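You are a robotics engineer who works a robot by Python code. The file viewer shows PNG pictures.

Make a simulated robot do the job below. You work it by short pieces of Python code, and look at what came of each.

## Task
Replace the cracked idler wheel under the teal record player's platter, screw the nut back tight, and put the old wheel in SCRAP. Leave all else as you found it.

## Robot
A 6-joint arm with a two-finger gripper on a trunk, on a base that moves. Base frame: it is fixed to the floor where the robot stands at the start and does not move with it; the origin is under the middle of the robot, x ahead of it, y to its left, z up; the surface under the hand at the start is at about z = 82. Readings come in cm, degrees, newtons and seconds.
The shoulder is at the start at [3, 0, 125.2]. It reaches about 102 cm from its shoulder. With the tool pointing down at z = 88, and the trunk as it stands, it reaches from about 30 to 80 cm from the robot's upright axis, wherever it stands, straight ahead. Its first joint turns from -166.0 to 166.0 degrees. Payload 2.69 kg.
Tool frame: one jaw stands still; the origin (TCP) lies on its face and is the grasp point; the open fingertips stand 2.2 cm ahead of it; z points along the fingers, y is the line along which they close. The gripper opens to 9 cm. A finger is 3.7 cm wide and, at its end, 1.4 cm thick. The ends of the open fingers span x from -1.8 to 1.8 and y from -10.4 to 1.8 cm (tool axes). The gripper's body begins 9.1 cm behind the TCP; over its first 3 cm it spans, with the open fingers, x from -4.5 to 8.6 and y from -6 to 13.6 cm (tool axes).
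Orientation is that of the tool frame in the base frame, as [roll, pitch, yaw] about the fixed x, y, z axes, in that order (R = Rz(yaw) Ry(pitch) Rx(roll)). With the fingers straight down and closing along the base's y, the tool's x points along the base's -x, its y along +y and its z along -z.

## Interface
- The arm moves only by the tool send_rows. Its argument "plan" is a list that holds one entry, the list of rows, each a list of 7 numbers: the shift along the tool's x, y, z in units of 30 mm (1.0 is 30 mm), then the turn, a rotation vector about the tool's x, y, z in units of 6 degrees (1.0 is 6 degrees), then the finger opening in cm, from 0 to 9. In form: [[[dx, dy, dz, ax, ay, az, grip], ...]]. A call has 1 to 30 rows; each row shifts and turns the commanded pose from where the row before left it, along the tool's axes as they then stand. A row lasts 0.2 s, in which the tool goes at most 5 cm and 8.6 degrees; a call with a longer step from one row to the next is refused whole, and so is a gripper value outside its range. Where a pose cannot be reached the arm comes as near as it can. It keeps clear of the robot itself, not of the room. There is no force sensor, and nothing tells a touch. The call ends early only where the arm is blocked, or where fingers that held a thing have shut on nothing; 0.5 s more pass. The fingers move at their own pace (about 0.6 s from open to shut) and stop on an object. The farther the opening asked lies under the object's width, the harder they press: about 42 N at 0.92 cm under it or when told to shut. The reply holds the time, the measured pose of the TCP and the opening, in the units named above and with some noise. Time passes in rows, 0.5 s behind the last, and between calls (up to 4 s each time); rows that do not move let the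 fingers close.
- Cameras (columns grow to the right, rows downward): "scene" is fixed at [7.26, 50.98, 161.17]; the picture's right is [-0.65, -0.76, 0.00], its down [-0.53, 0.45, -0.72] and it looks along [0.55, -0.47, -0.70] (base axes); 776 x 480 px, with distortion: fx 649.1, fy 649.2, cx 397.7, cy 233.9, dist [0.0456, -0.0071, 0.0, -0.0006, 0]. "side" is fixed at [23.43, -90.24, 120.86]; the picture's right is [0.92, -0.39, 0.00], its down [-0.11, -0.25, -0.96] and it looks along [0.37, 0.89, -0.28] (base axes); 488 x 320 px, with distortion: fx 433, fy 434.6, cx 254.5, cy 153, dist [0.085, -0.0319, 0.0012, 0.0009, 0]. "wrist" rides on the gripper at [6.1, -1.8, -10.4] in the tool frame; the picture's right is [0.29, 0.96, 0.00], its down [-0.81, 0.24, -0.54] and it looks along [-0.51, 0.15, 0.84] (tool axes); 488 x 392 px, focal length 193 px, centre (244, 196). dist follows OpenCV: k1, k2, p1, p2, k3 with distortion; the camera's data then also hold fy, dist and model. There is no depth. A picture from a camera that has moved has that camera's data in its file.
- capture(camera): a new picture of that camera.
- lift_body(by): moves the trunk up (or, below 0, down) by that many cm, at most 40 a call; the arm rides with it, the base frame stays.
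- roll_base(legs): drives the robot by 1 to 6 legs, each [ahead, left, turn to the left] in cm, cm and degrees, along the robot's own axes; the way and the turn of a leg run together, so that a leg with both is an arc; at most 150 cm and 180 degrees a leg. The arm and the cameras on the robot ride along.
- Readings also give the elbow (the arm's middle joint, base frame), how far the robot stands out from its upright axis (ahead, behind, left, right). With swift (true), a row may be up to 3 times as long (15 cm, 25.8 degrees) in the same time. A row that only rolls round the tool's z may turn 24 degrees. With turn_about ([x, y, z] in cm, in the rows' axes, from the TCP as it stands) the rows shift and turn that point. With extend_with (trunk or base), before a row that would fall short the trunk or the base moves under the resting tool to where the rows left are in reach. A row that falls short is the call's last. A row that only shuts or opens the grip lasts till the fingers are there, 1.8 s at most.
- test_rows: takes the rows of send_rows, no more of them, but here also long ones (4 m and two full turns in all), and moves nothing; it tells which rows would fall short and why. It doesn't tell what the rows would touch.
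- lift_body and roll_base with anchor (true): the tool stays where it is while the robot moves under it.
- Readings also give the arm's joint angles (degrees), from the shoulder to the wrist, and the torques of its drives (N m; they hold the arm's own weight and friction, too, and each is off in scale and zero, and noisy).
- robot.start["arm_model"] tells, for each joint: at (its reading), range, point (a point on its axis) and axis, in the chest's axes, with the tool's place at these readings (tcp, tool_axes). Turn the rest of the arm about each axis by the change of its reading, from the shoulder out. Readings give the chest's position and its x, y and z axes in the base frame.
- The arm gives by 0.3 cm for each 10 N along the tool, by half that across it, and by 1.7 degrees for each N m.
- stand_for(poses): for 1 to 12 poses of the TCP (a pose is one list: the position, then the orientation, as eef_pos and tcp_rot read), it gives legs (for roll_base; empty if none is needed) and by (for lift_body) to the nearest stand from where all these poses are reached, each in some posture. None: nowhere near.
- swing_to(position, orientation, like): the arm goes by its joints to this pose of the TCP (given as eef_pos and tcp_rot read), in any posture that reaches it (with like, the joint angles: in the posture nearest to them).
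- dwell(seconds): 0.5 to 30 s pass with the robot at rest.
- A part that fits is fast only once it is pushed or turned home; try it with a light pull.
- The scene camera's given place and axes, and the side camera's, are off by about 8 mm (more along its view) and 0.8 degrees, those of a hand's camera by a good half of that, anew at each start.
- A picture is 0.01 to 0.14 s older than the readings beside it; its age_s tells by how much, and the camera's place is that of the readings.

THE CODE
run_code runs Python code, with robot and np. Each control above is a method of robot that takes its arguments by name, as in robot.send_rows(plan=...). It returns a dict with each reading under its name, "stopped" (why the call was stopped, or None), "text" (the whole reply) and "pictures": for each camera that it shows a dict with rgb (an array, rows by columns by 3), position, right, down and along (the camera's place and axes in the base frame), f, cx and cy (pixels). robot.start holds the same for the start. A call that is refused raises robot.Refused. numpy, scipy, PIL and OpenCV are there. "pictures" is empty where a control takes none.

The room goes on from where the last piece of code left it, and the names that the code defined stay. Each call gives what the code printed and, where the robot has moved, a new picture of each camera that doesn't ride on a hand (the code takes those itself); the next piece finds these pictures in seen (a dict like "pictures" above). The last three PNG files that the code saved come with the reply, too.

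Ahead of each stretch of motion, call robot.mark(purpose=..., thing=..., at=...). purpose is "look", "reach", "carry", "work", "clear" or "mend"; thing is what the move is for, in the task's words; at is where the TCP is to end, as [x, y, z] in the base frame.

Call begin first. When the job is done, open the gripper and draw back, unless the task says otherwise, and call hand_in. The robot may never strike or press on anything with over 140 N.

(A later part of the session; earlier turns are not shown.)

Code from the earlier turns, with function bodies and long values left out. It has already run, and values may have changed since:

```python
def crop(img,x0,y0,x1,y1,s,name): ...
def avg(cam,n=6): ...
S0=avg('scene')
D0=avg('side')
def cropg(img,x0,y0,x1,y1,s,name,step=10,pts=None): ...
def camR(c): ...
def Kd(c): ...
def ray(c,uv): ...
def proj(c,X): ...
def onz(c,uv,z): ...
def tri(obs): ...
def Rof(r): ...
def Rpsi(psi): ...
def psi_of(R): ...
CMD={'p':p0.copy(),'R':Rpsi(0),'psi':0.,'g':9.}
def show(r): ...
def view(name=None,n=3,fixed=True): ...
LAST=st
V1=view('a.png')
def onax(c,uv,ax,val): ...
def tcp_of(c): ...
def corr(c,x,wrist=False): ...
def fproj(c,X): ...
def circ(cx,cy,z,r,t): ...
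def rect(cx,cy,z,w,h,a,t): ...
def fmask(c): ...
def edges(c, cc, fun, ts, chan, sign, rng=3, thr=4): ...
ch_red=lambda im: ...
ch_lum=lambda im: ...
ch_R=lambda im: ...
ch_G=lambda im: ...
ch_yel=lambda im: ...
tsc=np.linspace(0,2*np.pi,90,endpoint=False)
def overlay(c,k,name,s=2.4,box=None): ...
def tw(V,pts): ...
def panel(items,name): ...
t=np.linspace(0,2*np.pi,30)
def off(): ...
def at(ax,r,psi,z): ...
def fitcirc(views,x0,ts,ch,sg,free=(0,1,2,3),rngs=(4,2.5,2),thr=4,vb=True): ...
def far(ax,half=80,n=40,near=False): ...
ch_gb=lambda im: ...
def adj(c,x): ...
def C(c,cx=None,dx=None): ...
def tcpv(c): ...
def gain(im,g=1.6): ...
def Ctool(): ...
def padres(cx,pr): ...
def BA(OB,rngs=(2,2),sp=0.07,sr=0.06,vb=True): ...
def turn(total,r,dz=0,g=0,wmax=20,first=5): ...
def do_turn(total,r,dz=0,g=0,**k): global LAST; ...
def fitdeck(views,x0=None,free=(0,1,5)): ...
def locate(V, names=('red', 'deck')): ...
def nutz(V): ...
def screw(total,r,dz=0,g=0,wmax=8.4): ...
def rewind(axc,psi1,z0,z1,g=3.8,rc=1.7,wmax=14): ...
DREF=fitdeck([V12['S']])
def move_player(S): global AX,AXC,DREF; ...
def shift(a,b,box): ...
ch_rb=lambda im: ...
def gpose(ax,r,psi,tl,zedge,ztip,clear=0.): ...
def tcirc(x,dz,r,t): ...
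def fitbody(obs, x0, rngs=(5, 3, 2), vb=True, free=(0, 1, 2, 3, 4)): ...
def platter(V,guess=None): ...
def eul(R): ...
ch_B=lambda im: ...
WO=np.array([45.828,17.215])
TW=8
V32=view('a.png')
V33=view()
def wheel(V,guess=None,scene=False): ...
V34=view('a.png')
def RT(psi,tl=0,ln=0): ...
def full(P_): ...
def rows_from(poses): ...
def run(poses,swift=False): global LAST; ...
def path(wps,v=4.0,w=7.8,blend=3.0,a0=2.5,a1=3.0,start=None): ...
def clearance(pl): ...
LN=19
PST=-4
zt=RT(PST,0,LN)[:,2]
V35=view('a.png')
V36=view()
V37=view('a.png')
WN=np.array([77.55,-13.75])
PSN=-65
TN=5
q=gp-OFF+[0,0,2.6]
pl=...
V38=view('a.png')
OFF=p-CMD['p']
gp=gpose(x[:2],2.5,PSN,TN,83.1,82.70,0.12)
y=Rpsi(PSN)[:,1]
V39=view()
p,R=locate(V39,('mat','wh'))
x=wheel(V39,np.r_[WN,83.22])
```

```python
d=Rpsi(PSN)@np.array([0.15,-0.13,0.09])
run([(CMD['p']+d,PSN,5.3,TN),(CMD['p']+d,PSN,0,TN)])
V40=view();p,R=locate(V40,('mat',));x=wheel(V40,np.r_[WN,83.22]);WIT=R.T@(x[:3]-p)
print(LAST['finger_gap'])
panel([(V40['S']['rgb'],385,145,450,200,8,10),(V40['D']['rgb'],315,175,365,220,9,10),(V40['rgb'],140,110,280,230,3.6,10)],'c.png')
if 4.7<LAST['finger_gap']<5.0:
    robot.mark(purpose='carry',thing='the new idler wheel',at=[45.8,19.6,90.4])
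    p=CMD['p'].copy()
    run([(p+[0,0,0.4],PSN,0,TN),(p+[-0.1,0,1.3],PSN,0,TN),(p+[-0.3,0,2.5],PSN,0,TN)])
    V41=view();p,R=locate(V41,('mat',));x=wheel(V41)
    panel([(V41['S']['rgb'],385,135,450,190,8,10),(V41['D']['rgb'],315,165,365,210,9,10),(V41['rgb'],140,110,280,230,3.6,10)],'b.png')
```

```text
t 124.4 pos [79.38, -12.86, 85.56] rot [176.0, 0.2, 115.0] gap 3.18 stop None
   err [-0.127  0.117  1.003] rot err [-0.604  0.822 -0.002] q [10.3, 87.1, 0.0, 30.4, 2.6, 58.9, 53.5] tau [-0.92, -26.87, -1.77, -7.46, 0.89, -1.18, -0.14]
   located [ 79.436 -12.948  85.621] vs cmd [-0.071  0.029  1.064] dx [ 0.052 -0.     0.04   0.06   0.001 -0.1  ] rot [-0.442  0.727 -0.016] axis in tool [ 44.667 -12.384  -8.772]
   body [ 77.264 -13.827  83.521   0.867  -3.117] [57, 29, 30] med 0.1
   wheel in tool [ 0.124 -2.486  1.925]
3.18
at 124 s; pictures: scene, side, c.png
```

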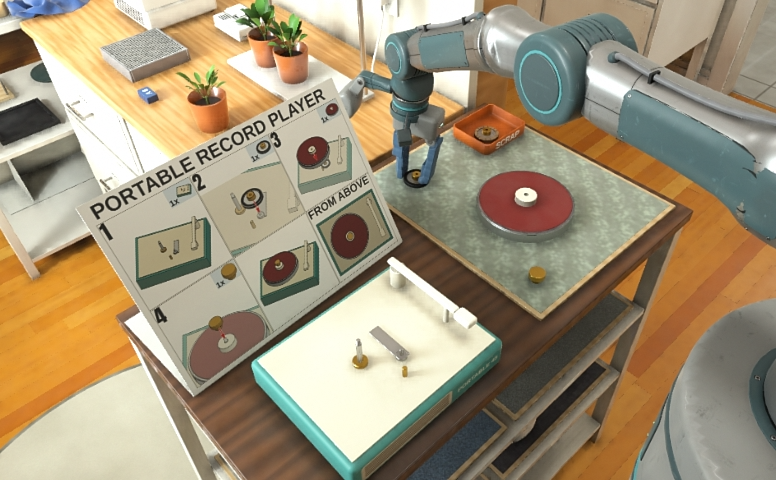

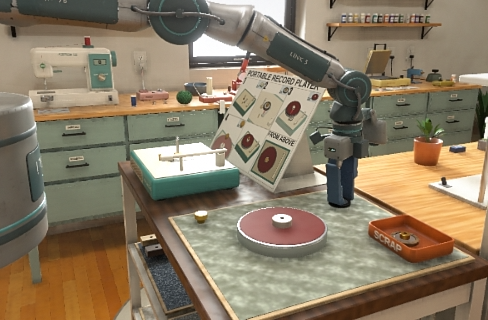

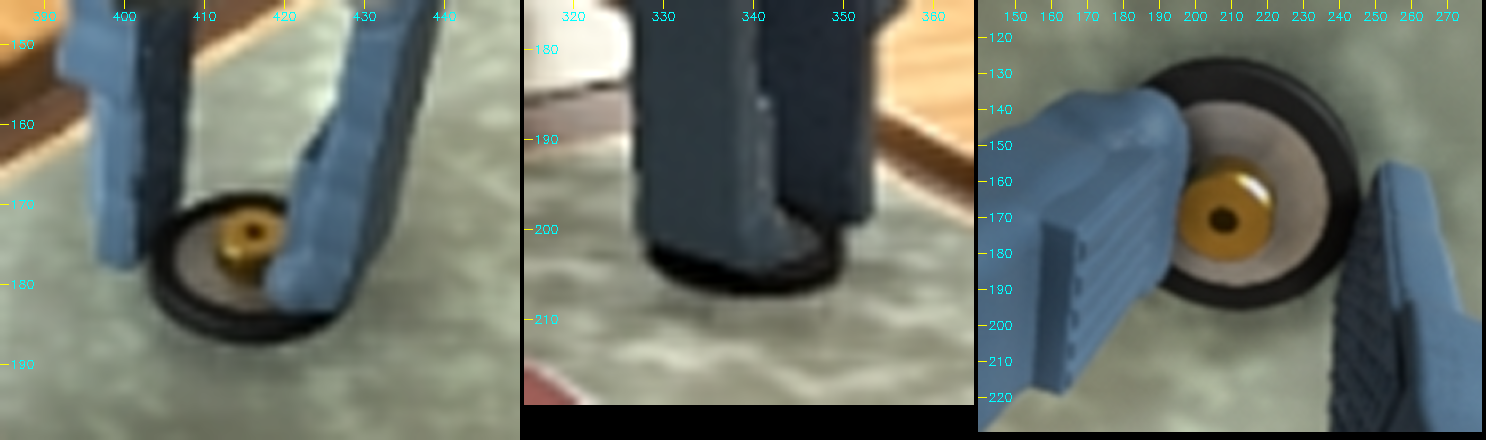

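```python
T2=-4.5
p,R=tcpv(V40);wc=x[:2].copy()
OFF=np.array([0.2,0.2,0.22])
def tpose(c,psi,tl,ztip,clear=0.):
    return np.r_[c[:2],ztip]+Rpsi(psi)[:,1]*(2.49+clear)-RT(psi,tl)[:,2]*2.2
gp=tpose(wc,PSN,T2,82.80,0.3);print(gp,p)
robot.mark(purpose='mend',thing='the new idler wheel',at=[float(a) for a in gp.round(1)])
y=Rpsi(PSN)[:,1]
p1=p-OFF+[0,0,-0.05]
pl=[(p1,PSN,3.3,4.3),(p1+[0,0,0.08]+y*0.1,PSN,4.1,4.0)]
t1=p1+[0,0,0.08]+y*0.25+RT(PSN,4.0)[:,2]*2.2;t2=gp-OFF+RT(PSN,T2)[:,2]*2.2
for f in (0.25,0.55,0.85,1):
    tl=4+(T2-4)*f;pl.append((t1+(t2-t1)*f-RT(PSN,tl)[:,2]*2.2,PSN,4.1,tl))
print(clearance(pl),robot.test_rows(plan=[rows_from(pl)])['text'])
w=gp-RT(PSN,T2)[:,2]*23.8;print(np.hypot(np.hypot(*w[:2])-3.05,w[2]-125.2))
w=V39['tp']-RT(PSN,TN)[:,2]*23.8;print(np.hypot(np.hypot(*w[:2])-3.05,w[2]-125.2)/np.cos(np.radians(29.8/2)))
```

```text
[ 79.949 -12.575  84.993] [ 79.436 -12.948  85.621]
4.2301269879155186 every row is in reach
81.12895302094022
80.57579394123877
at 124 s; pictures: scene, side
```

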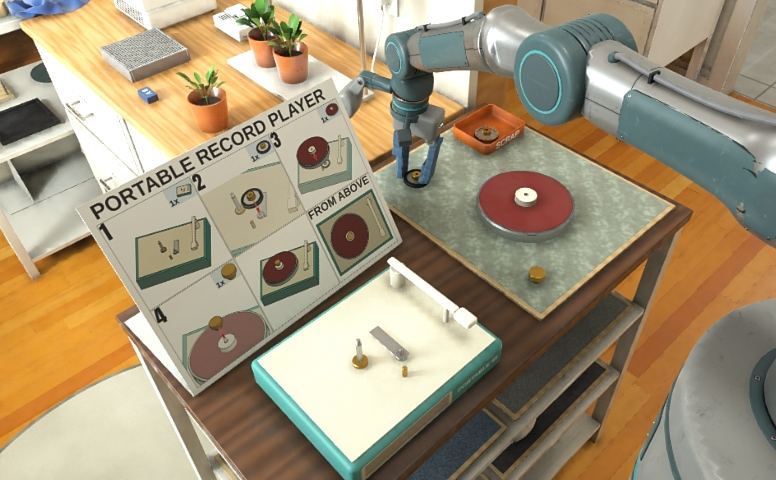

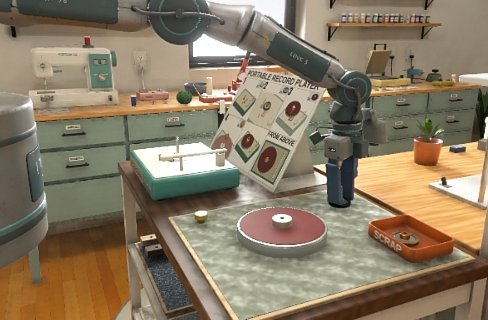

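```python
wc2=wc-y[:2]*5.3
gp=tpose(wc2,PSN,T2,82.80,0.0);print(gp)
robot.mark(purpose='mend',thing='the new idler wheel',at=[float(a) for a in gp.round(1)])
p1=p-OFF+[0,0,-0.03]
pl=[(p1,PSN,3.2,4.3),(p1+[0,0,0.1]+y*0.1,PSN,5.8,4.0),(p1+[0,0,0.1]+y*0.4,PSN,5.8,4.0)]
tA=tpose(wc,PSN,4,82.78,0.4)-OFF
pl+=[(tA+[0,0,0.3],PSN,5.8,4.0),(tA,PSN,5.8,4.0)]
pl+=path([(gp-OFF,PSN,5.8,T2)],v=0.8,a0=2.5,a1=3,start=pl[-1])
print(len(pl),clearance(pl),robot.test_rows(plan=[rows_from(pl)])['text'])
run(pl)
V41=view();p,R=locate(V41,('mat',))
g=p+R@[0,-2.5,1.8];x=wheel(V41,g)
print('want',gp,'is',p)
u,v=fproj(C(S0),x[:3])[0].astype(int);a,b=fproj(C(D0),x[:3])[0].astype(int)
panel([(V41['S']['rgb'],u-30,v-35,u+35,v+20,8,10),(V41['D']['rgb'],a-25,b-25,a+25,b+20,9,10),(V41['rgb'],140,110,280,230,3.6,10)],'c.png')
```

```text
[ 74.873 -14.942  84.993]
14 4.707454656090141 every row is in reach
t 127.6 pos [74.51, -14.93, 84.92] rot [-175.6, 0.1, 115.0] gap 5.78 stop None
   err [-0.163  0.212  0.147] rot err [-0.048 -0.133  0.   ] q [10.9, 82.4, 0.0, 41.3, -3.2, 59.6, 55.8] tau [1.59, -34.82, -1.72, -10.3, -0.1, 0.29, -0.19]
   located [ 74.556 -14.958  85.088] vs cmd [-0.117  0.184  0.315] dx [-0.03  -0.022 -0.041  0.005  0.022 -0.048] rot [-0.094 -0.048 -0.067] axis in tool [44.418 -8.389 -7.76 ]
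   body [ 71.988 -15.776  83.423  -0.493  -0.532] [90, 40, 30] med 0.07
   wheel in tool [ 0.344 -2.534  1.869]
want [ 74.873 -14.942  84.993] is [ 74.556 -14.958  85.088]
at 128 s; pictures: scene, side, c.png
```

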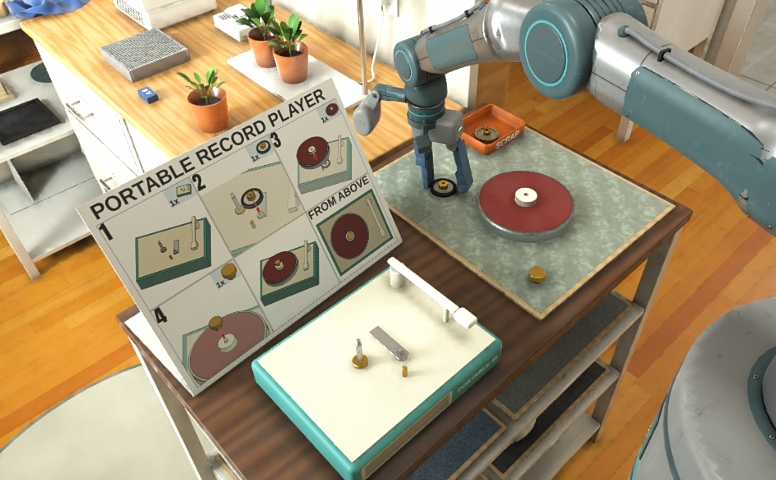

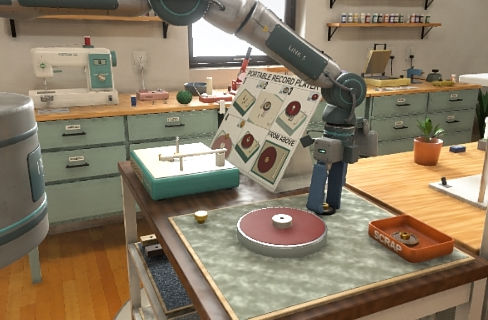

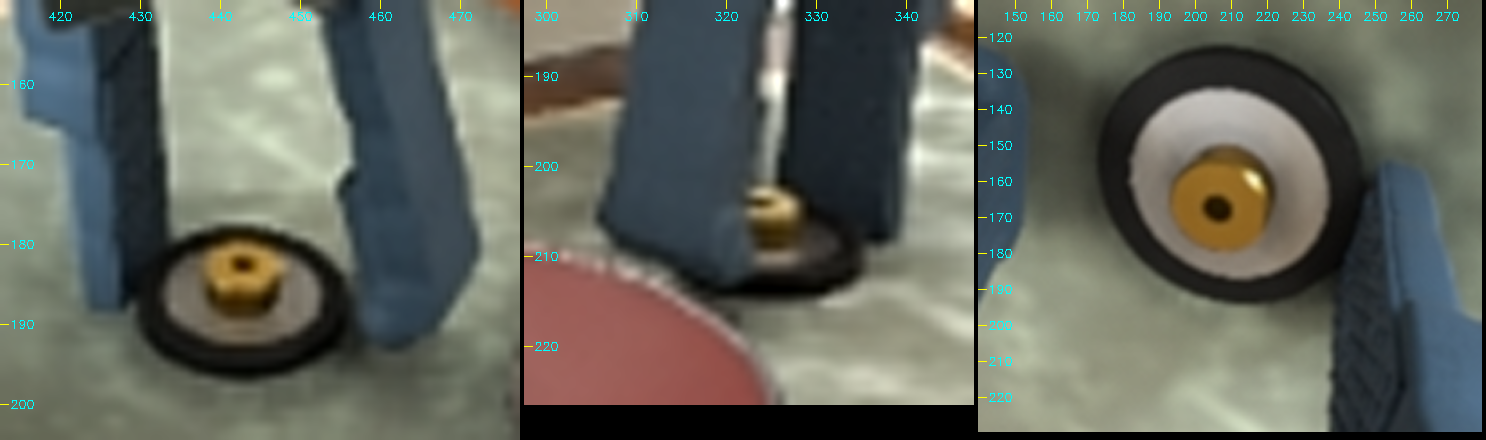

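```python
d=Rpsi(PSN)@np.array([0.32,0.05,0.08]);q=CMD['p']+d
run([(q,PSN,5.0,T2),(q,PSN,4.0,T2),(q,PSN,2.75,T2)])
V42=view();p,R=locate(V42,('mat',));x=wheel(V42,p+R@[0,-2.5,1.8]);WIT=R.T@(x[:3]-p)
panel([(V42['S']['rgb'],u-30,v-35,u+35,v+20,8,10),(V42['D']['rgb'],a-25,b-25,a+25,b+20,9,10),(V42['rgb'],140,110,280,230,3.6,10)],'c.png')
```

```text
t 128.8 pos [74.4, -14.81, 84.96] rot [-175.6, 0.4, 115.0] gap 3.23 stop None
   err [-0.183  0.021  0.267] rot err [-0.32 -0.26  0.  ] q [10.7, 82.1, 0.0, 42.0, -3.3, 59.1, 56.2] tau [-0.43, -33.99, -1.79, -9.07, 0.51, 0.16, -0.17]
   located [ 74.49  -14.757  85.08 ] vs cmd [-0.093  0.073  0.387] dx [ 0.04  -0.012  0.037  0.001  0.012 -0.053] rot [-0.174 -0.154 -0.128] axis in tool [44.183 -8.46  -7.861]
   body [ 72.059 -15.736  83.392  -0.36   -0.607] [59, 26, 30] med 0.1
   wheel in tool [ 0.141 -2.479  1.885]
at 129 s; pictures: scene, side, c.png
```

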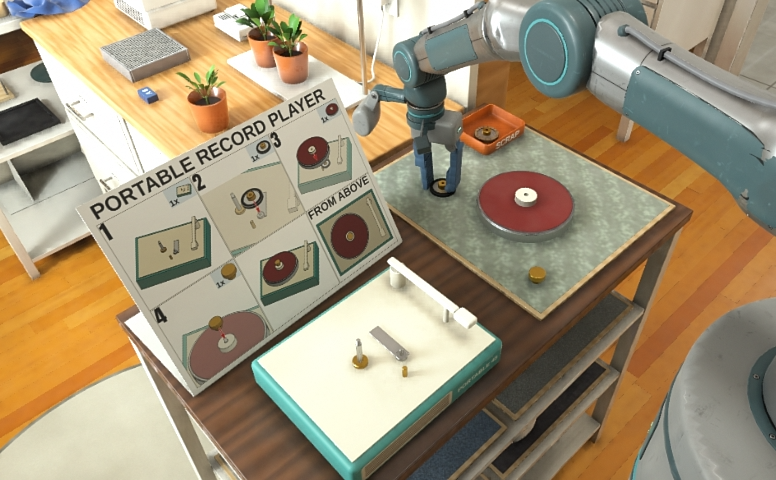

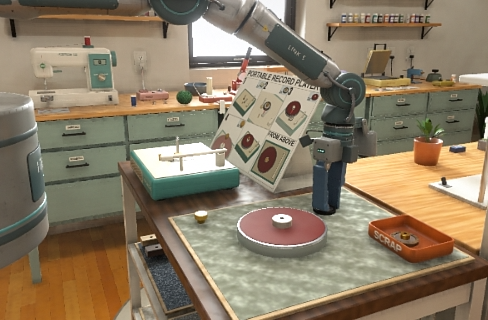

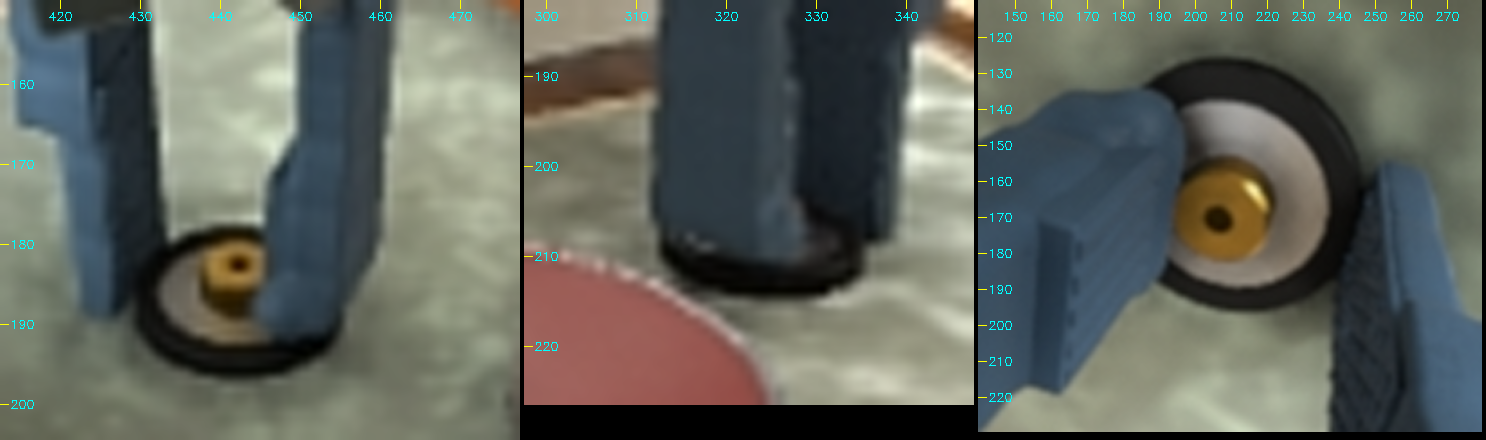

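```python
GW=2.75
robot.mark(purpose='carry',thing='the new idler wheel',at=[45.9,19.8,90.5])
p=CMD['p'].copy()
run([(p+[0,0,0.3],PSN,GW,T2),(p+[-0.1,0,0.9],PSN,GW,T2),(p+[-0.3,0,1.5],PSN,GW,T2)])
V43=view();p,R=locate(V43,('mat',));x=wheel(V43)
panel([(V43['S']['rgb'],u-30,v-35,u+35,v+20,8,10),(V43['D']['rgb'],a-25,b-25,a+25,b+20,9,10),(V43['rgb'],140,110,280,230,3.6,10)],'c.png')
```

```text
t 130.4 pos [74.24, -14.47, 86.27] rot [-175.5, 0.3, 115.0] gap 3.23 stop None
   err [-0.043  0.361  0.077] rot err [-0.272 -0.127 -0.   ] q [10.7, 79.7, 0.0, 45.0, -3.2, 58.6, 56.2] tau [1.35, -37.3, -1.84, -11.03, 0.06, -0.12, -0.23]
   located [ 74.161 -14.63   86.458] vs cmd [-0.122  0.201  0.265] dx [ 0.051  0.002  0.05   0.054  0.013 -0.116] rot [-0.169 -0.081 -0.086] axis in tool [43.944 -8.082 -6.471]
   body [ 71.731 -15.61   84.769  -0.308  -0.623] [59, 26, 30] med 0.1
   wheel in tool [ 0.14  -2.476  1.888]
at 130 s; pictures: scene, side, c.png
```

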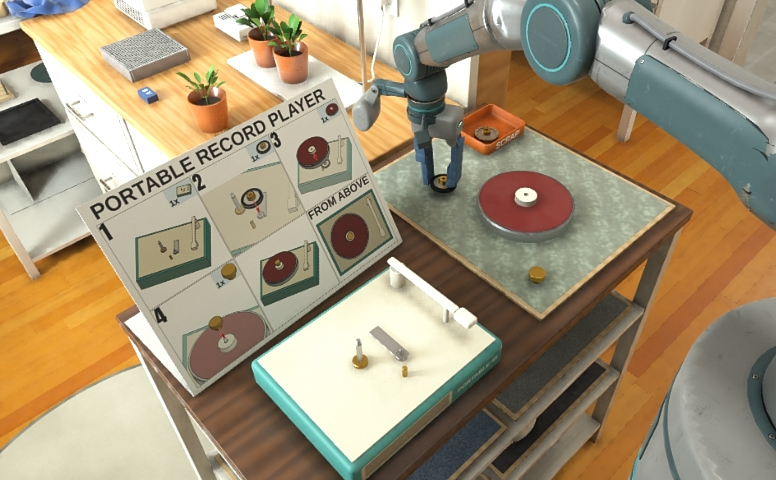

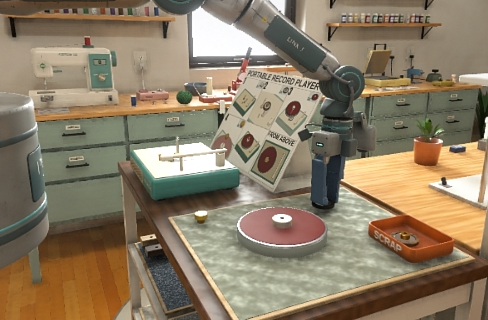

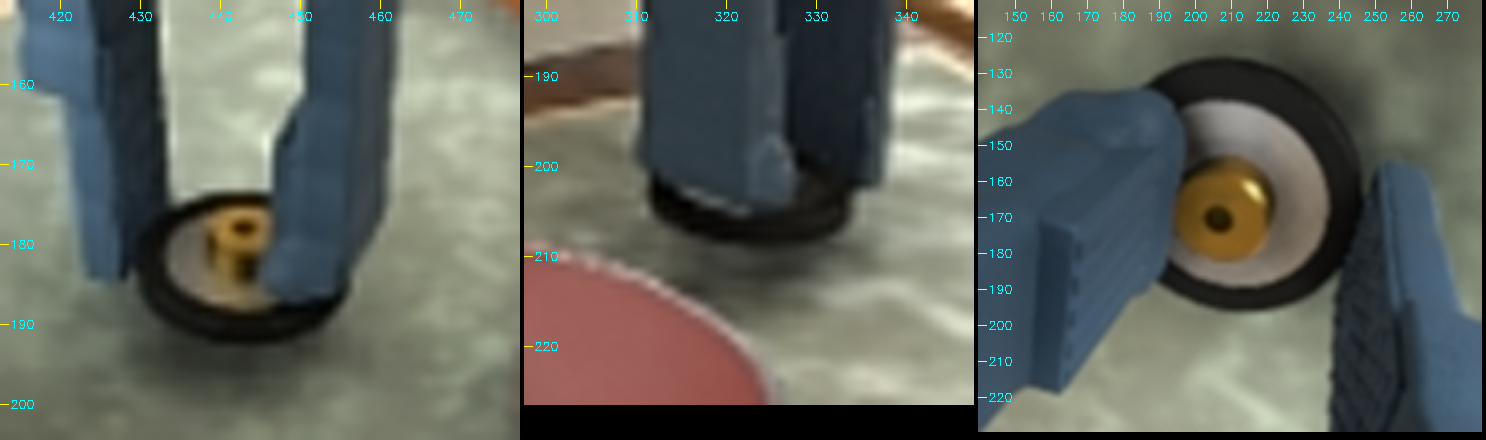

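```python
WIT=R.T@(x[:3]-p)
o,d=ray(C(S0),(400.5,349.6));k=np.dot(WO-o[:2],d[:2])/np.dot(d[:2],d[:2]);print('pin top',o+k*d)
PSI=3;WT=np.array([45.832,17.182,88.83])
OFF=np.array([-0.12,0.33,0.15])
q=WT+[0,0,1.7]-RT(PSI,T2)@WIT-OFF
pl=path([(np.array([70,-15,92.]),PSN,GW,T2),(np.array([56,-7,98.]),-45,GW,T2),(np.r_[q[:2]+[-0.3,-0.6],98.],PSI,GW,T2),(q+[0,0,2],PSI,GW,T2),(q,PSI,GW,T2)],v=3.2,blend=4,a0=3,a1=4.5)
print(len(pl),clearance(pl),robot.test_rows(plan=[rows_from(pl)])['text'])
for a_ in pl: print(a_[0],np.round(a_[1:],1),round(clearance([a_]),1))
assert clearance(pl)>4
run(pl)
V44=view('a.png');p,R=locate(V44,('deck',));print('deck',fitdeck([V44['S']])-DREF);x=wheel(V44);print('to go',WT-x[:3])
panel([(V44['S']['rgb'],350,300,450,390,7,10),(V44['rgb'],140,110,280,230,5,10)],'c.png')
```

```text
pin top [45.862 17.256 89.223]
21 1.7169393819628858 every row is in reach
[ 73.667 -14.855  87.029] [-65.    2.8  -4.5   0. ] 6.2
[ 72.435 -14.904  88.699] [-65.    2.8  -4.5   0. ] 6.2
[ 70.425 -14.74   91.055] [-64.4   2.8  -4.5   0. ] 4.4
[ 68.015 -13.815  92.773] [-62.    2.8  -4.5   0. ] 2.7
[ 65.486 -12.421  93.934] [-58.6   2.8  -4.5   0. ] 1.7
[ 62.952 -10.972  95.021] [-54.9   2.8  -4.5   0. ] 3.5
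[60.417 -9.524 96.107] [-51.3   2.8  -4.5   0. ] 5.0
[57.932 -7.964 97.141] [-47.5   2.7  -4.5   0. ] 6.7
[55.849 -5.768 97.81 ] [-42.9   2.8  -4.5   0. ] 9.1
[54.41  -3.024 98.   ] [-37.6   2.8  -4.5   0. ] 10.8
[53.254 -0.132 98.   ] [-32.3   2.8  -4.5   0. ] 12.3
[52.097  2.761 98.   ] [-26.9   2.8  -4.5   0. ] 13.9
[50.941  5.653 98.   ] [-21.5   2.8  -4.5   0. ] 15.6
[49.784  8.545 98.   ] [-16.2   2.8  -4.5   0. ] 17.4
[48.628 11.437 98.   ] [-10.8   2.8  -4.5   0. ] 19.3
[47.471 14.329 98.   ] [-5.4  2.8 -4.5  0. ] 20.4
[46.343 17.219 97.806] [-0.1  2.8 -4.5  0. ] 21.3
[45.792 19.148 96.196] [ 3.   2.8 -4.5  0. ] 21.0
[45.928 19.419 94.142] [ 3.   2.8 -4.5  0. ] 19.8
[45.955 19.472 92.76 ] [ 3.   2.8 -4.5  0. ] 19.2
[45.955 19.472 92.068] [ 3.   2.8 -4.5  0. ] 18.9
Traceback (most recent call last):
  File "code60", line 10, in <module>
    assert clearance(pl)>4
           ^^^^^^^^^^^^^^^
AssertionError
at 130 s; pictures: scene, side
```

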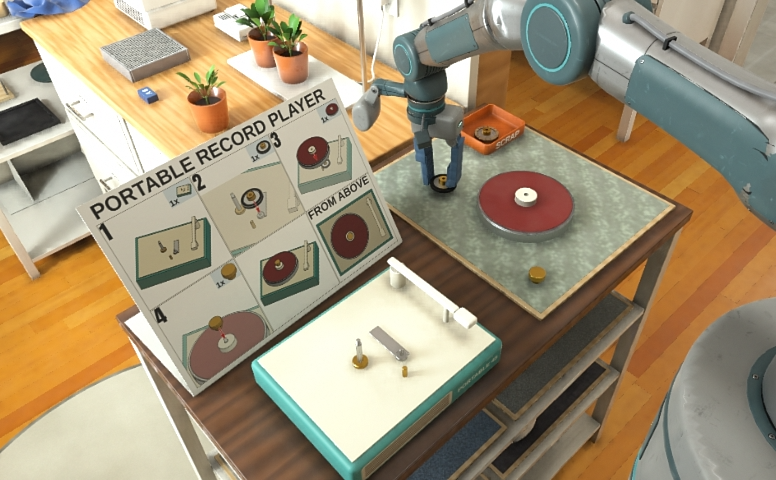

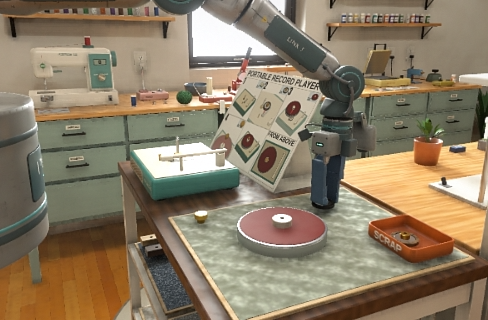

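```python
pl=path([(np.array([70,-16,92.]),PSN-2,GW,T2),(np.array([56,-13,98.]),PSN,GW,T2),(np.r_[q[:2]+[-0.3,-0.6],98.],PSI,GW,T2),(q+[0,0,2],PSI,GW,T2),(q,PSI,GW,T2)],v=3.2,blend=5,a0=3,a1=4.5)
print(len(pl),clearance(pl),robot.test_rows(plan=[rows_from(pl)])['text'])
assert clearance(pl)>4
run(pl)
V44=view('a.png');p,R=locate(V44,('deck',));print('deck',fitdeck([V44['S']])-DREF);x=wheel(V44);print('to go',WT-x[:3])
panel([(V44['S']['rgb'],350,300,450,390,7,10),(V44['rgb'],140,110,280,230,5,10)],'c.png')
```

```text
22 4.74707591264248 every row is in reach
t 136.0 pos [45.9, 19.7, 92.25] rot [-175.4, 0.0, -177.0] gap 3.23 stop None
   err [-0.055  0.228  0.182] rot err [-0.1   -0.005 -0.   ] q [-26.8, 46.1, 0.0, 115.3, -11.8, 20.7, 35.0] tau [1.67, -26.0, -1.83, -5.42, 0.15, 0.07, -0.27]
   located [45.832 19.959 92.263] vs cmd [-0.123  0.487  0.195] dx [-0.061  0.168 -0.077  0.031  0.061 -0.135] rot [-0.05   0.253 -0.063] axis in tool [-3.06   1.855 -1.301]
deck [ 0.002 -0.005  0.     0.     0.    -0.   ]
   body [45.816 17.339 90.582  0.107 -0.089] [60, 25, 30] med 0.09
   wheel in tool [ 0.143 -2.475  1.883]
to go [ 0.016 -0.157 -1.752]
at 136 s; pictures: scene, side, a.png, c.png
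```

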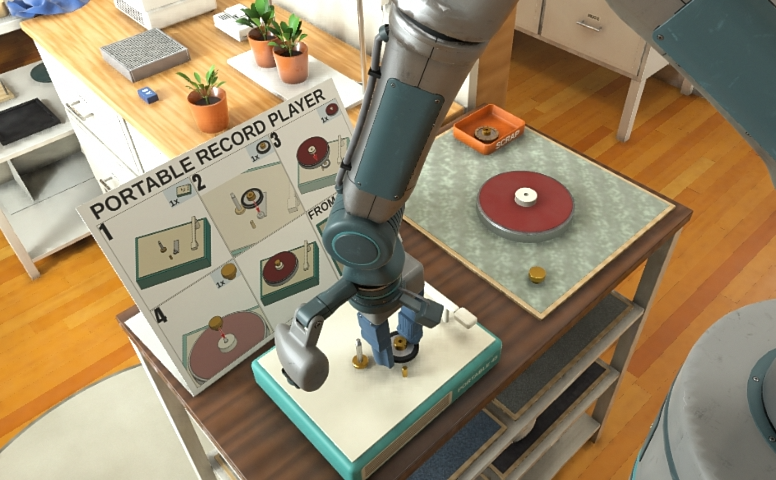

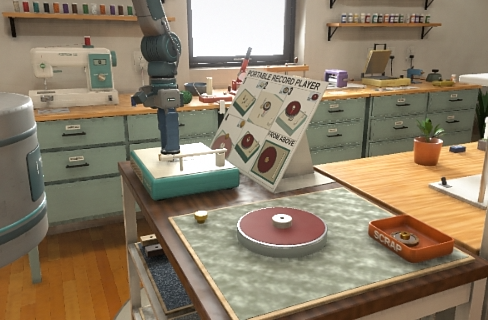

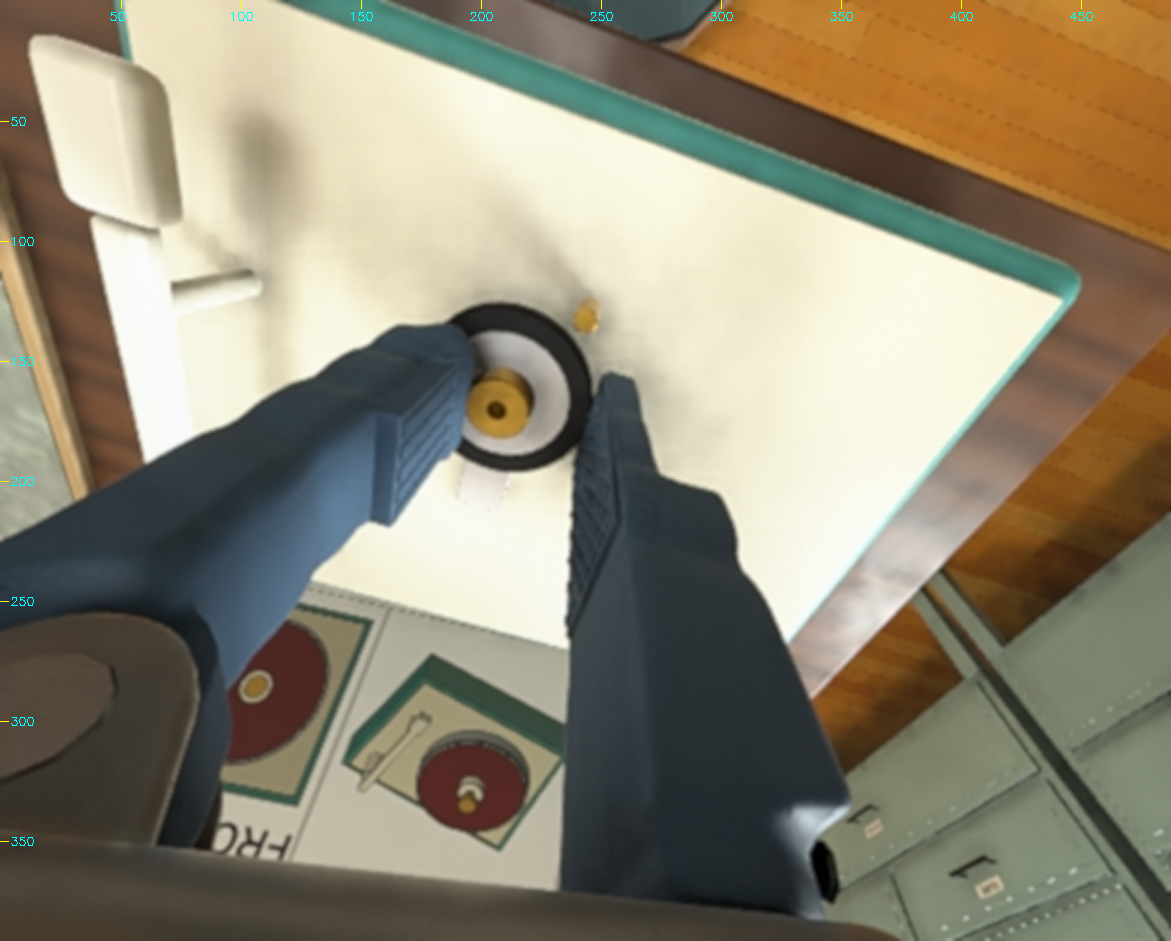

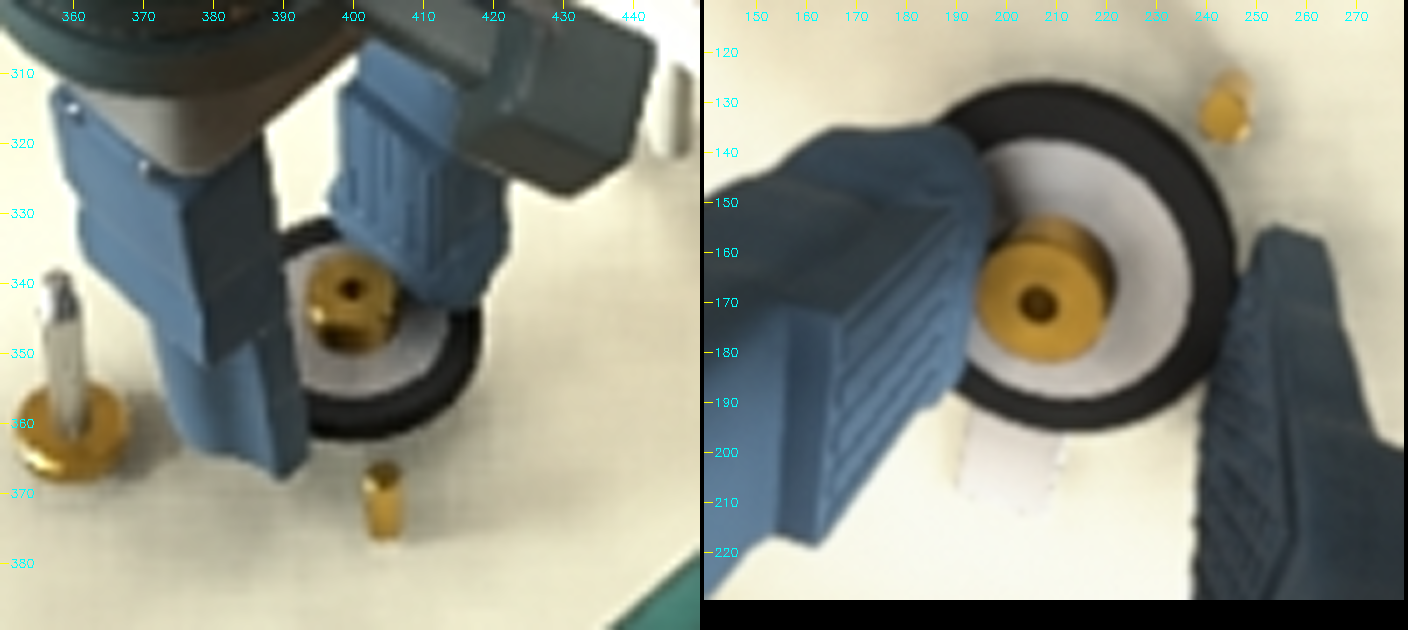

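```python
def motor(V): return fitcirc([V],[43.318,18.817,89.1,0.35],far([43.318,18.817],half=90),ch_B,-1,free=(0,1,3),rngs=(2.5,2),vb=False)
def scn(V,x): return fitcirc([V['S']],[*x[:2],x[2]-0.04,1.84],far(x,half=50,near=True),ch_B,1,free=(0,1),rngs=(2,2),vb=False),fitcirc([V['S']],[*x[:2],x[2]+0.86,0.25],tsc[::3],ch_R,-1,free=(0,1,3),rngs=(2,1.5),vb=False)
for V,xx in ((V32,WT),(V33,WT),(V34,np.array([45.785,17.307,90.505])),(V44,x)): print(motor(V),xx[:3],*scn(V,xx))
d=WT-x[:3];d[2]=-0.42
d[:2]+=motor(V44)[:2]-(motor(V32)+motor(V33))[:2]/2;print(d)
run([(CMD['p']+d*[1,1,0.6],PSI,GW,T2),(CMD['p']+d,PSI,GW,T2)])
V45=view();p,R=locate(V45,('deck',));x=wheel(V45);print('to go',WT-x[:3]);print(motor(V45),*scn(V45,x))
```

```text
[43.391 18.693 89.1    0.409] [45.832 17.182 88.83 ] [45.814 17.208 88.79   1.84 ] [45.844 17.215 89.69   0.254]
[43.391 18.741 89.1    0.41 ] [45.832 17.182 88.83 ] [45.819 17.2   88.79   1.84 ] [45.826 17.143 89.69   0.231]
[43.363 18.808 89.1    0.319] [45.785 17.307 90.505] [45.775 17.306 90.465  1.84 ] [45.741 17.288 91.365  0.239]
[43.42  18.759 89.1    0.299] [45.816 17.339 90.582] [45.753 17.377 90.542  1.84 ] [45.776 17.435 91.442  0.217]
[ 0.045 -0.114 -0.42 ]
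t 136.6 pos [45.95, 19.59, 91.8] rot [-175.4, -0.1, -177.0] gap 3.23 stop None
   err [-0.05   0.232  0.152] rot err [-0.105  0.095  0.   ] q [-26.7, 46.7, 0.0, 115.2, -12.1, 20.3, 35.2] tau [0.96, -26.89, -1.65, -5.99, 0.01, 0.02, -0.17]
   located [45.851 19.796 91.82 ] vs cmd [-0.149  0.438  0.172] dx [ 0.082  0.141 -0.05   0.067  0.152  0.008] rot [-0.116  0.336 -0.099] axis in tool [-3.044  1.983 -1.763]
   body [45.835 17.174 90.13   0.142 -0.05 ] [60, 25, 30] med 0.1
   wheel in tool [ 0.138 -2.474  1.895]
to go [-0.003  0.008 -1.3  ]
[43.425 18.73  89.1    0.322] [45.789 17.229 90.09   1.84 ] [45.815 17.244 90.99   0.238]
at 137 s; pictures: scene, side
```

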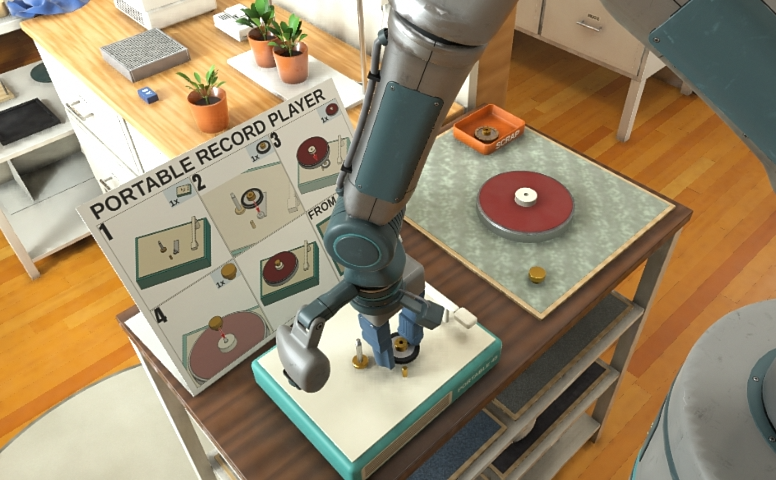

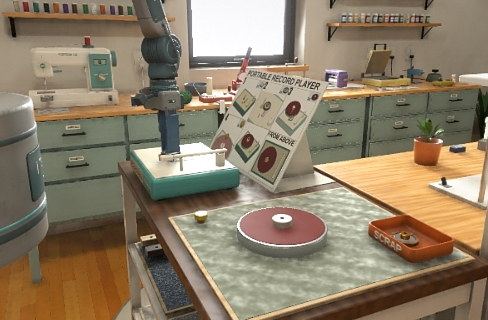

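```python
p=CMD['p']+[0.02,-0.01,0]
run([(p-[0,0,z],PSI,GW,T2) for z in (0.15,0.35,0.6)])
V46=view();p,R=locate(V46,('deck',));x=wheel(V46);print('to go',WT-x[:3]);print(motor(V46),*scn(V46,x))
panel([(V46['S']['rgb'],350,300,450,390,7,10),(V46['rgb'],140,110,280,230,5,10)],'c.png')
```

```text
t 137.4 pos [45.86, 19.57, 91.62] rot [-175.3, -0.2, -177.1] gap 3.23 stop None
   err [-0.16   0.222  0.572] rot err [-0.21   0.189 -0.1  ] q [-26.7, 47.2, 0.0, 114.8, -12.5, 20.4, 35.6] tau [3.39, -20.38, -1.77, -4.69, -0.3, -0.29, -0.38]
   located [45.863 19.834 91.59 ] vs cmd [-0.157  0.486  0.542] dx [-0.053  0.111 -0.12   0.047  0.113 -0.039] rot [-0.253  0.303 -0.16 ] axis in tool [-3.027  1.925 -1.993]
   body [45.85  17.218 89.938 -1.381 -0.38 ] [60, 25, 30] med 0.08
   wheel in tool [ 0.134 -2.467  1.863]
to go [-0.018 -0.036 -1.108]
[43.443 18.762 89.1    0.304] [45.837 17.312 89.898  1.84 ] [45.848 17.28  90.798  0.245]
at 137 s; pictures: scene, side, c.png
```

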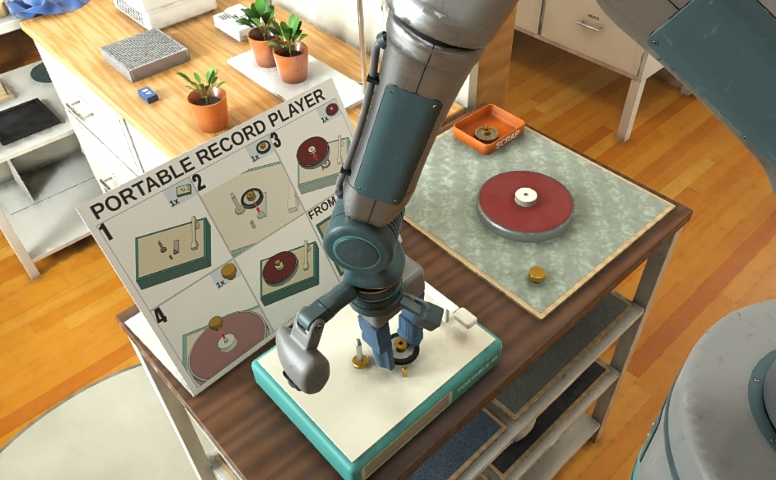

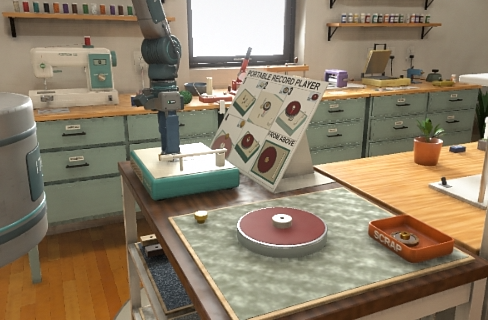

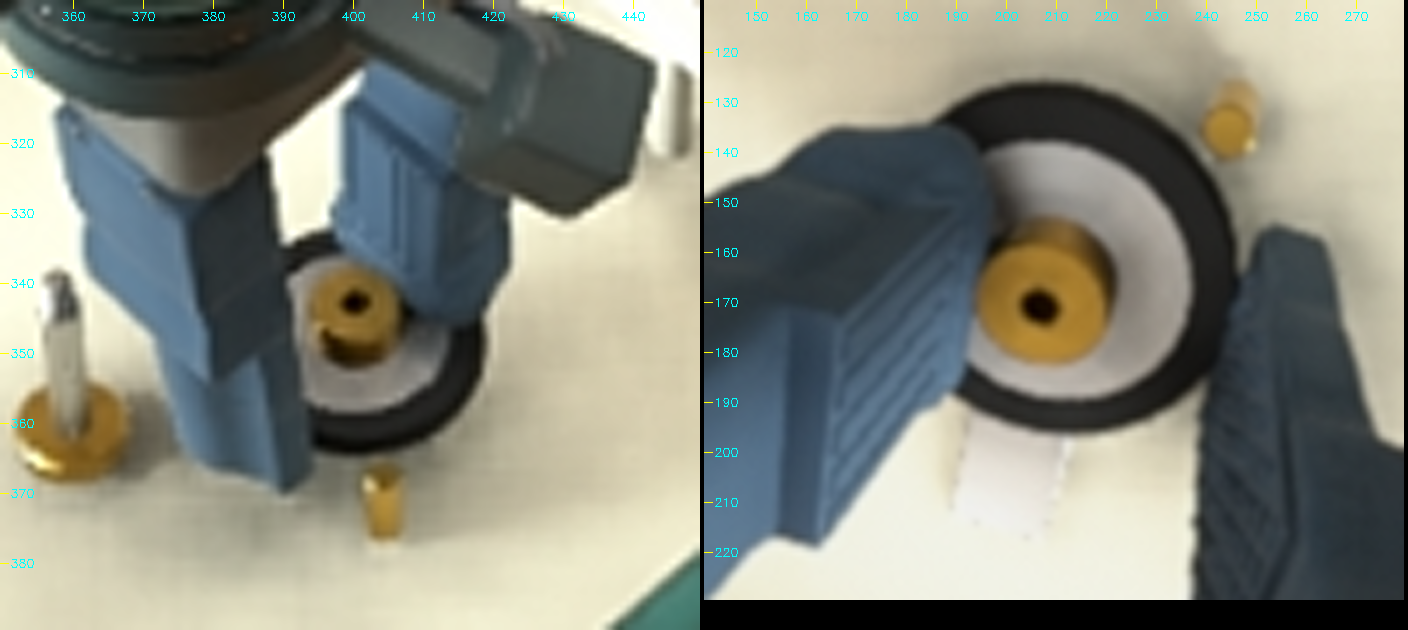

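```python
p=CMD['p'].copy()
run([(p+[0,-0.04,0.27],PSI,GW,T2),(p+[0,-0.11,0.27],PSI,GW,T2)])
V47=view();p,R=locate(V47,('deck',));x=wheel(V47);print('to go',WT-x[:3]);print(motor(V47),*scn(V47,x))
Sav=np.mean([V['S']['rgb'].astype(float) for V in (V35,V36,V37,V38,V39,V40)],0)
im=np.clip((Sav-90)*2,0,255).astype(np.uint8)
pts=fproj(C(S0),np.r_[circ(*WO,88.04,0.8,t),circ(*WO,89.15,0.2,t[::3])])
panel([(im,390,342,412,365,26,5,pts),(V47['rgb'],140,110,280,230,5,10)],'c.png')
```

```text
t 138.0 pos [45.95, 19.64, 91.27] rot [-175.8, 0.0, -177.2] gap 3.23 stop None
   err [-0.07   0.402 -0.048] rot err [ 0.3    0.015 -0.2  ] q [-26.4, 47.3, 0.0, 115.2, -11.4, 19.5, 34.4] tau [5.66, -28.44, -1.7, -5.94, -0.87, 0.56, -0.29]
   located [45.841 19.785 91.291] vs cmd [-0.179  0.547 -0.027] dx [-0.171  0.083 -0.125  0.001  0.004 -0.048] rot [ 0.308  0.276 -0.205] axis in tool [-3.05   1.973 -2.273]
   body [45.825 17.187 89.619 -1.034 -0.411] [60, 25, 30] med 0.09
   wheel in tool [ 0.136 -2.466  1.858]
to go [ 0.007 -0.005 -0.789]
[43.4   18.717 89.1    0.327] [45.818 17.246 89.579  1.84 ] [45.836 17.249 90.479  0.233]
at 138 s; pictures: scene, side, c.png
```

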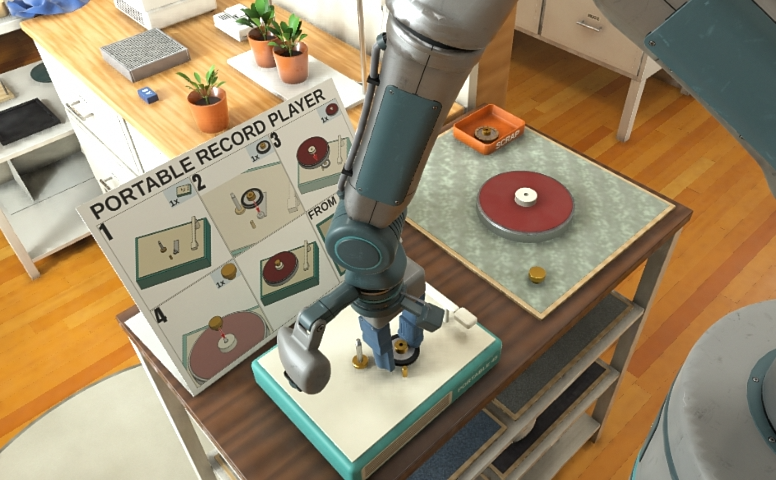

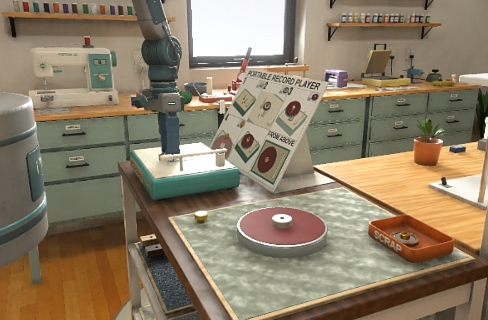

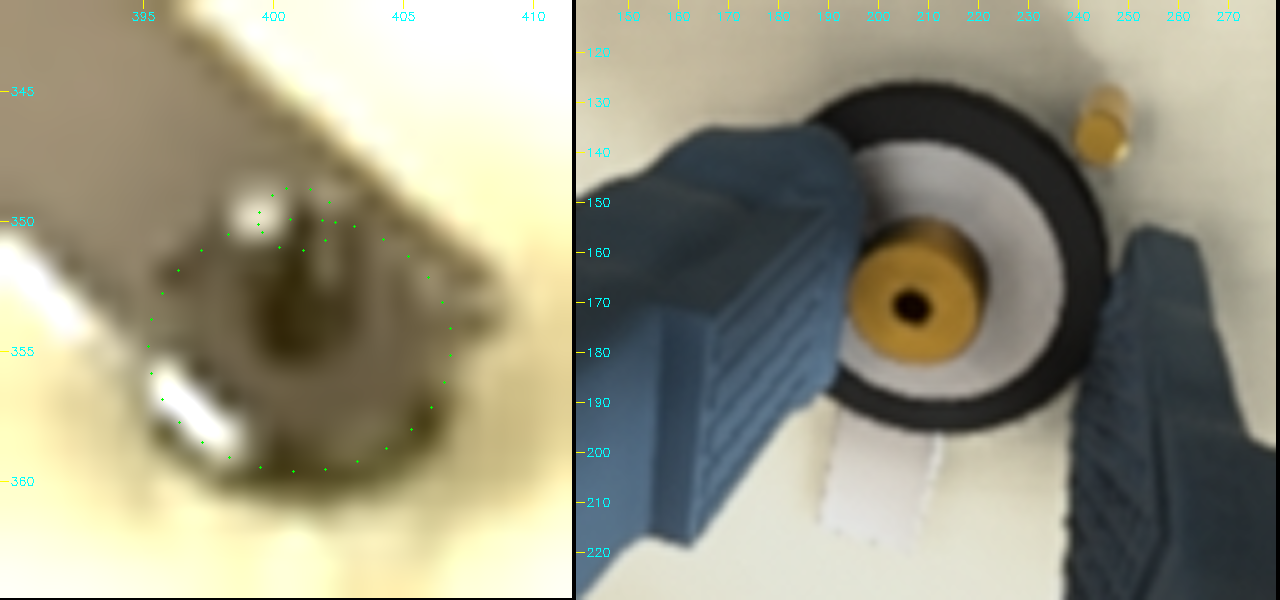

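```python
p,R=tcpv(V47);WIT=R.T@(x[:3]-p)
c0=CMD['p']+CMD['R']@WIT+[-0.03,0.1,0];T3=-3.7
run([(c0-[0,0,z]-RT(PSI,T3)@WIT,PSI,GW,T3) for z in (0.15,0.45,0.75,1.0,1.15)])
V48=view();p,R=locate(V48,('deck',));x=wheel(V48);print('to go',WT-x[:3]);print(motor(V48),*scn(V48,x));print('deck',fitdeck([V48['S']])-DREF)
panel([(V48['S']['rgb'],350,300,450,390,7,10),(V48['rgb'],140,110,280,230,5,10)],'c.png')
```

```text
t 139.2 pos [45.81, 19.6, 90.75] rot [-176.3, 0.2, -177.3] gap 3.23 stop None
   err [-0.181  0.285  0.546] rot err [ 0.01 -0.2  -0.3 ] q [-26.3, 48.2, 0.0, 115.1, -11.4, 18.2, 34.5] tau [1.85, -22.74, -1.83, -4.44, 0.05, -0.28, -0.33]
   located [45.821 19.835 90.583] vs cmd [-0.17   0.52   0.379] dx [-0.043  0.242 -0.055  0.035  0.073 -0.067] rot [-0.196 -0.098 -0.239] axis in tool [-3.08   1.889 -2.947]
   body [45.818 17.244 88.887 -0.527 -0.819] [60, 26, 30] med 0.08
   wheel in tool [ 0.131 -2.467  1.869]
to go [ 0.014 -0.062 -0.057]
[43.469 18.755 89.1    0.38 ] [45.817 17.219 88.847  1.84 ] [45.848 17.221 89.747  0.242]
deck [ 0.003 -0.005  0.     0.     0.    -0.01 ]
at 139 s; pictures: scene, side, c.png
```

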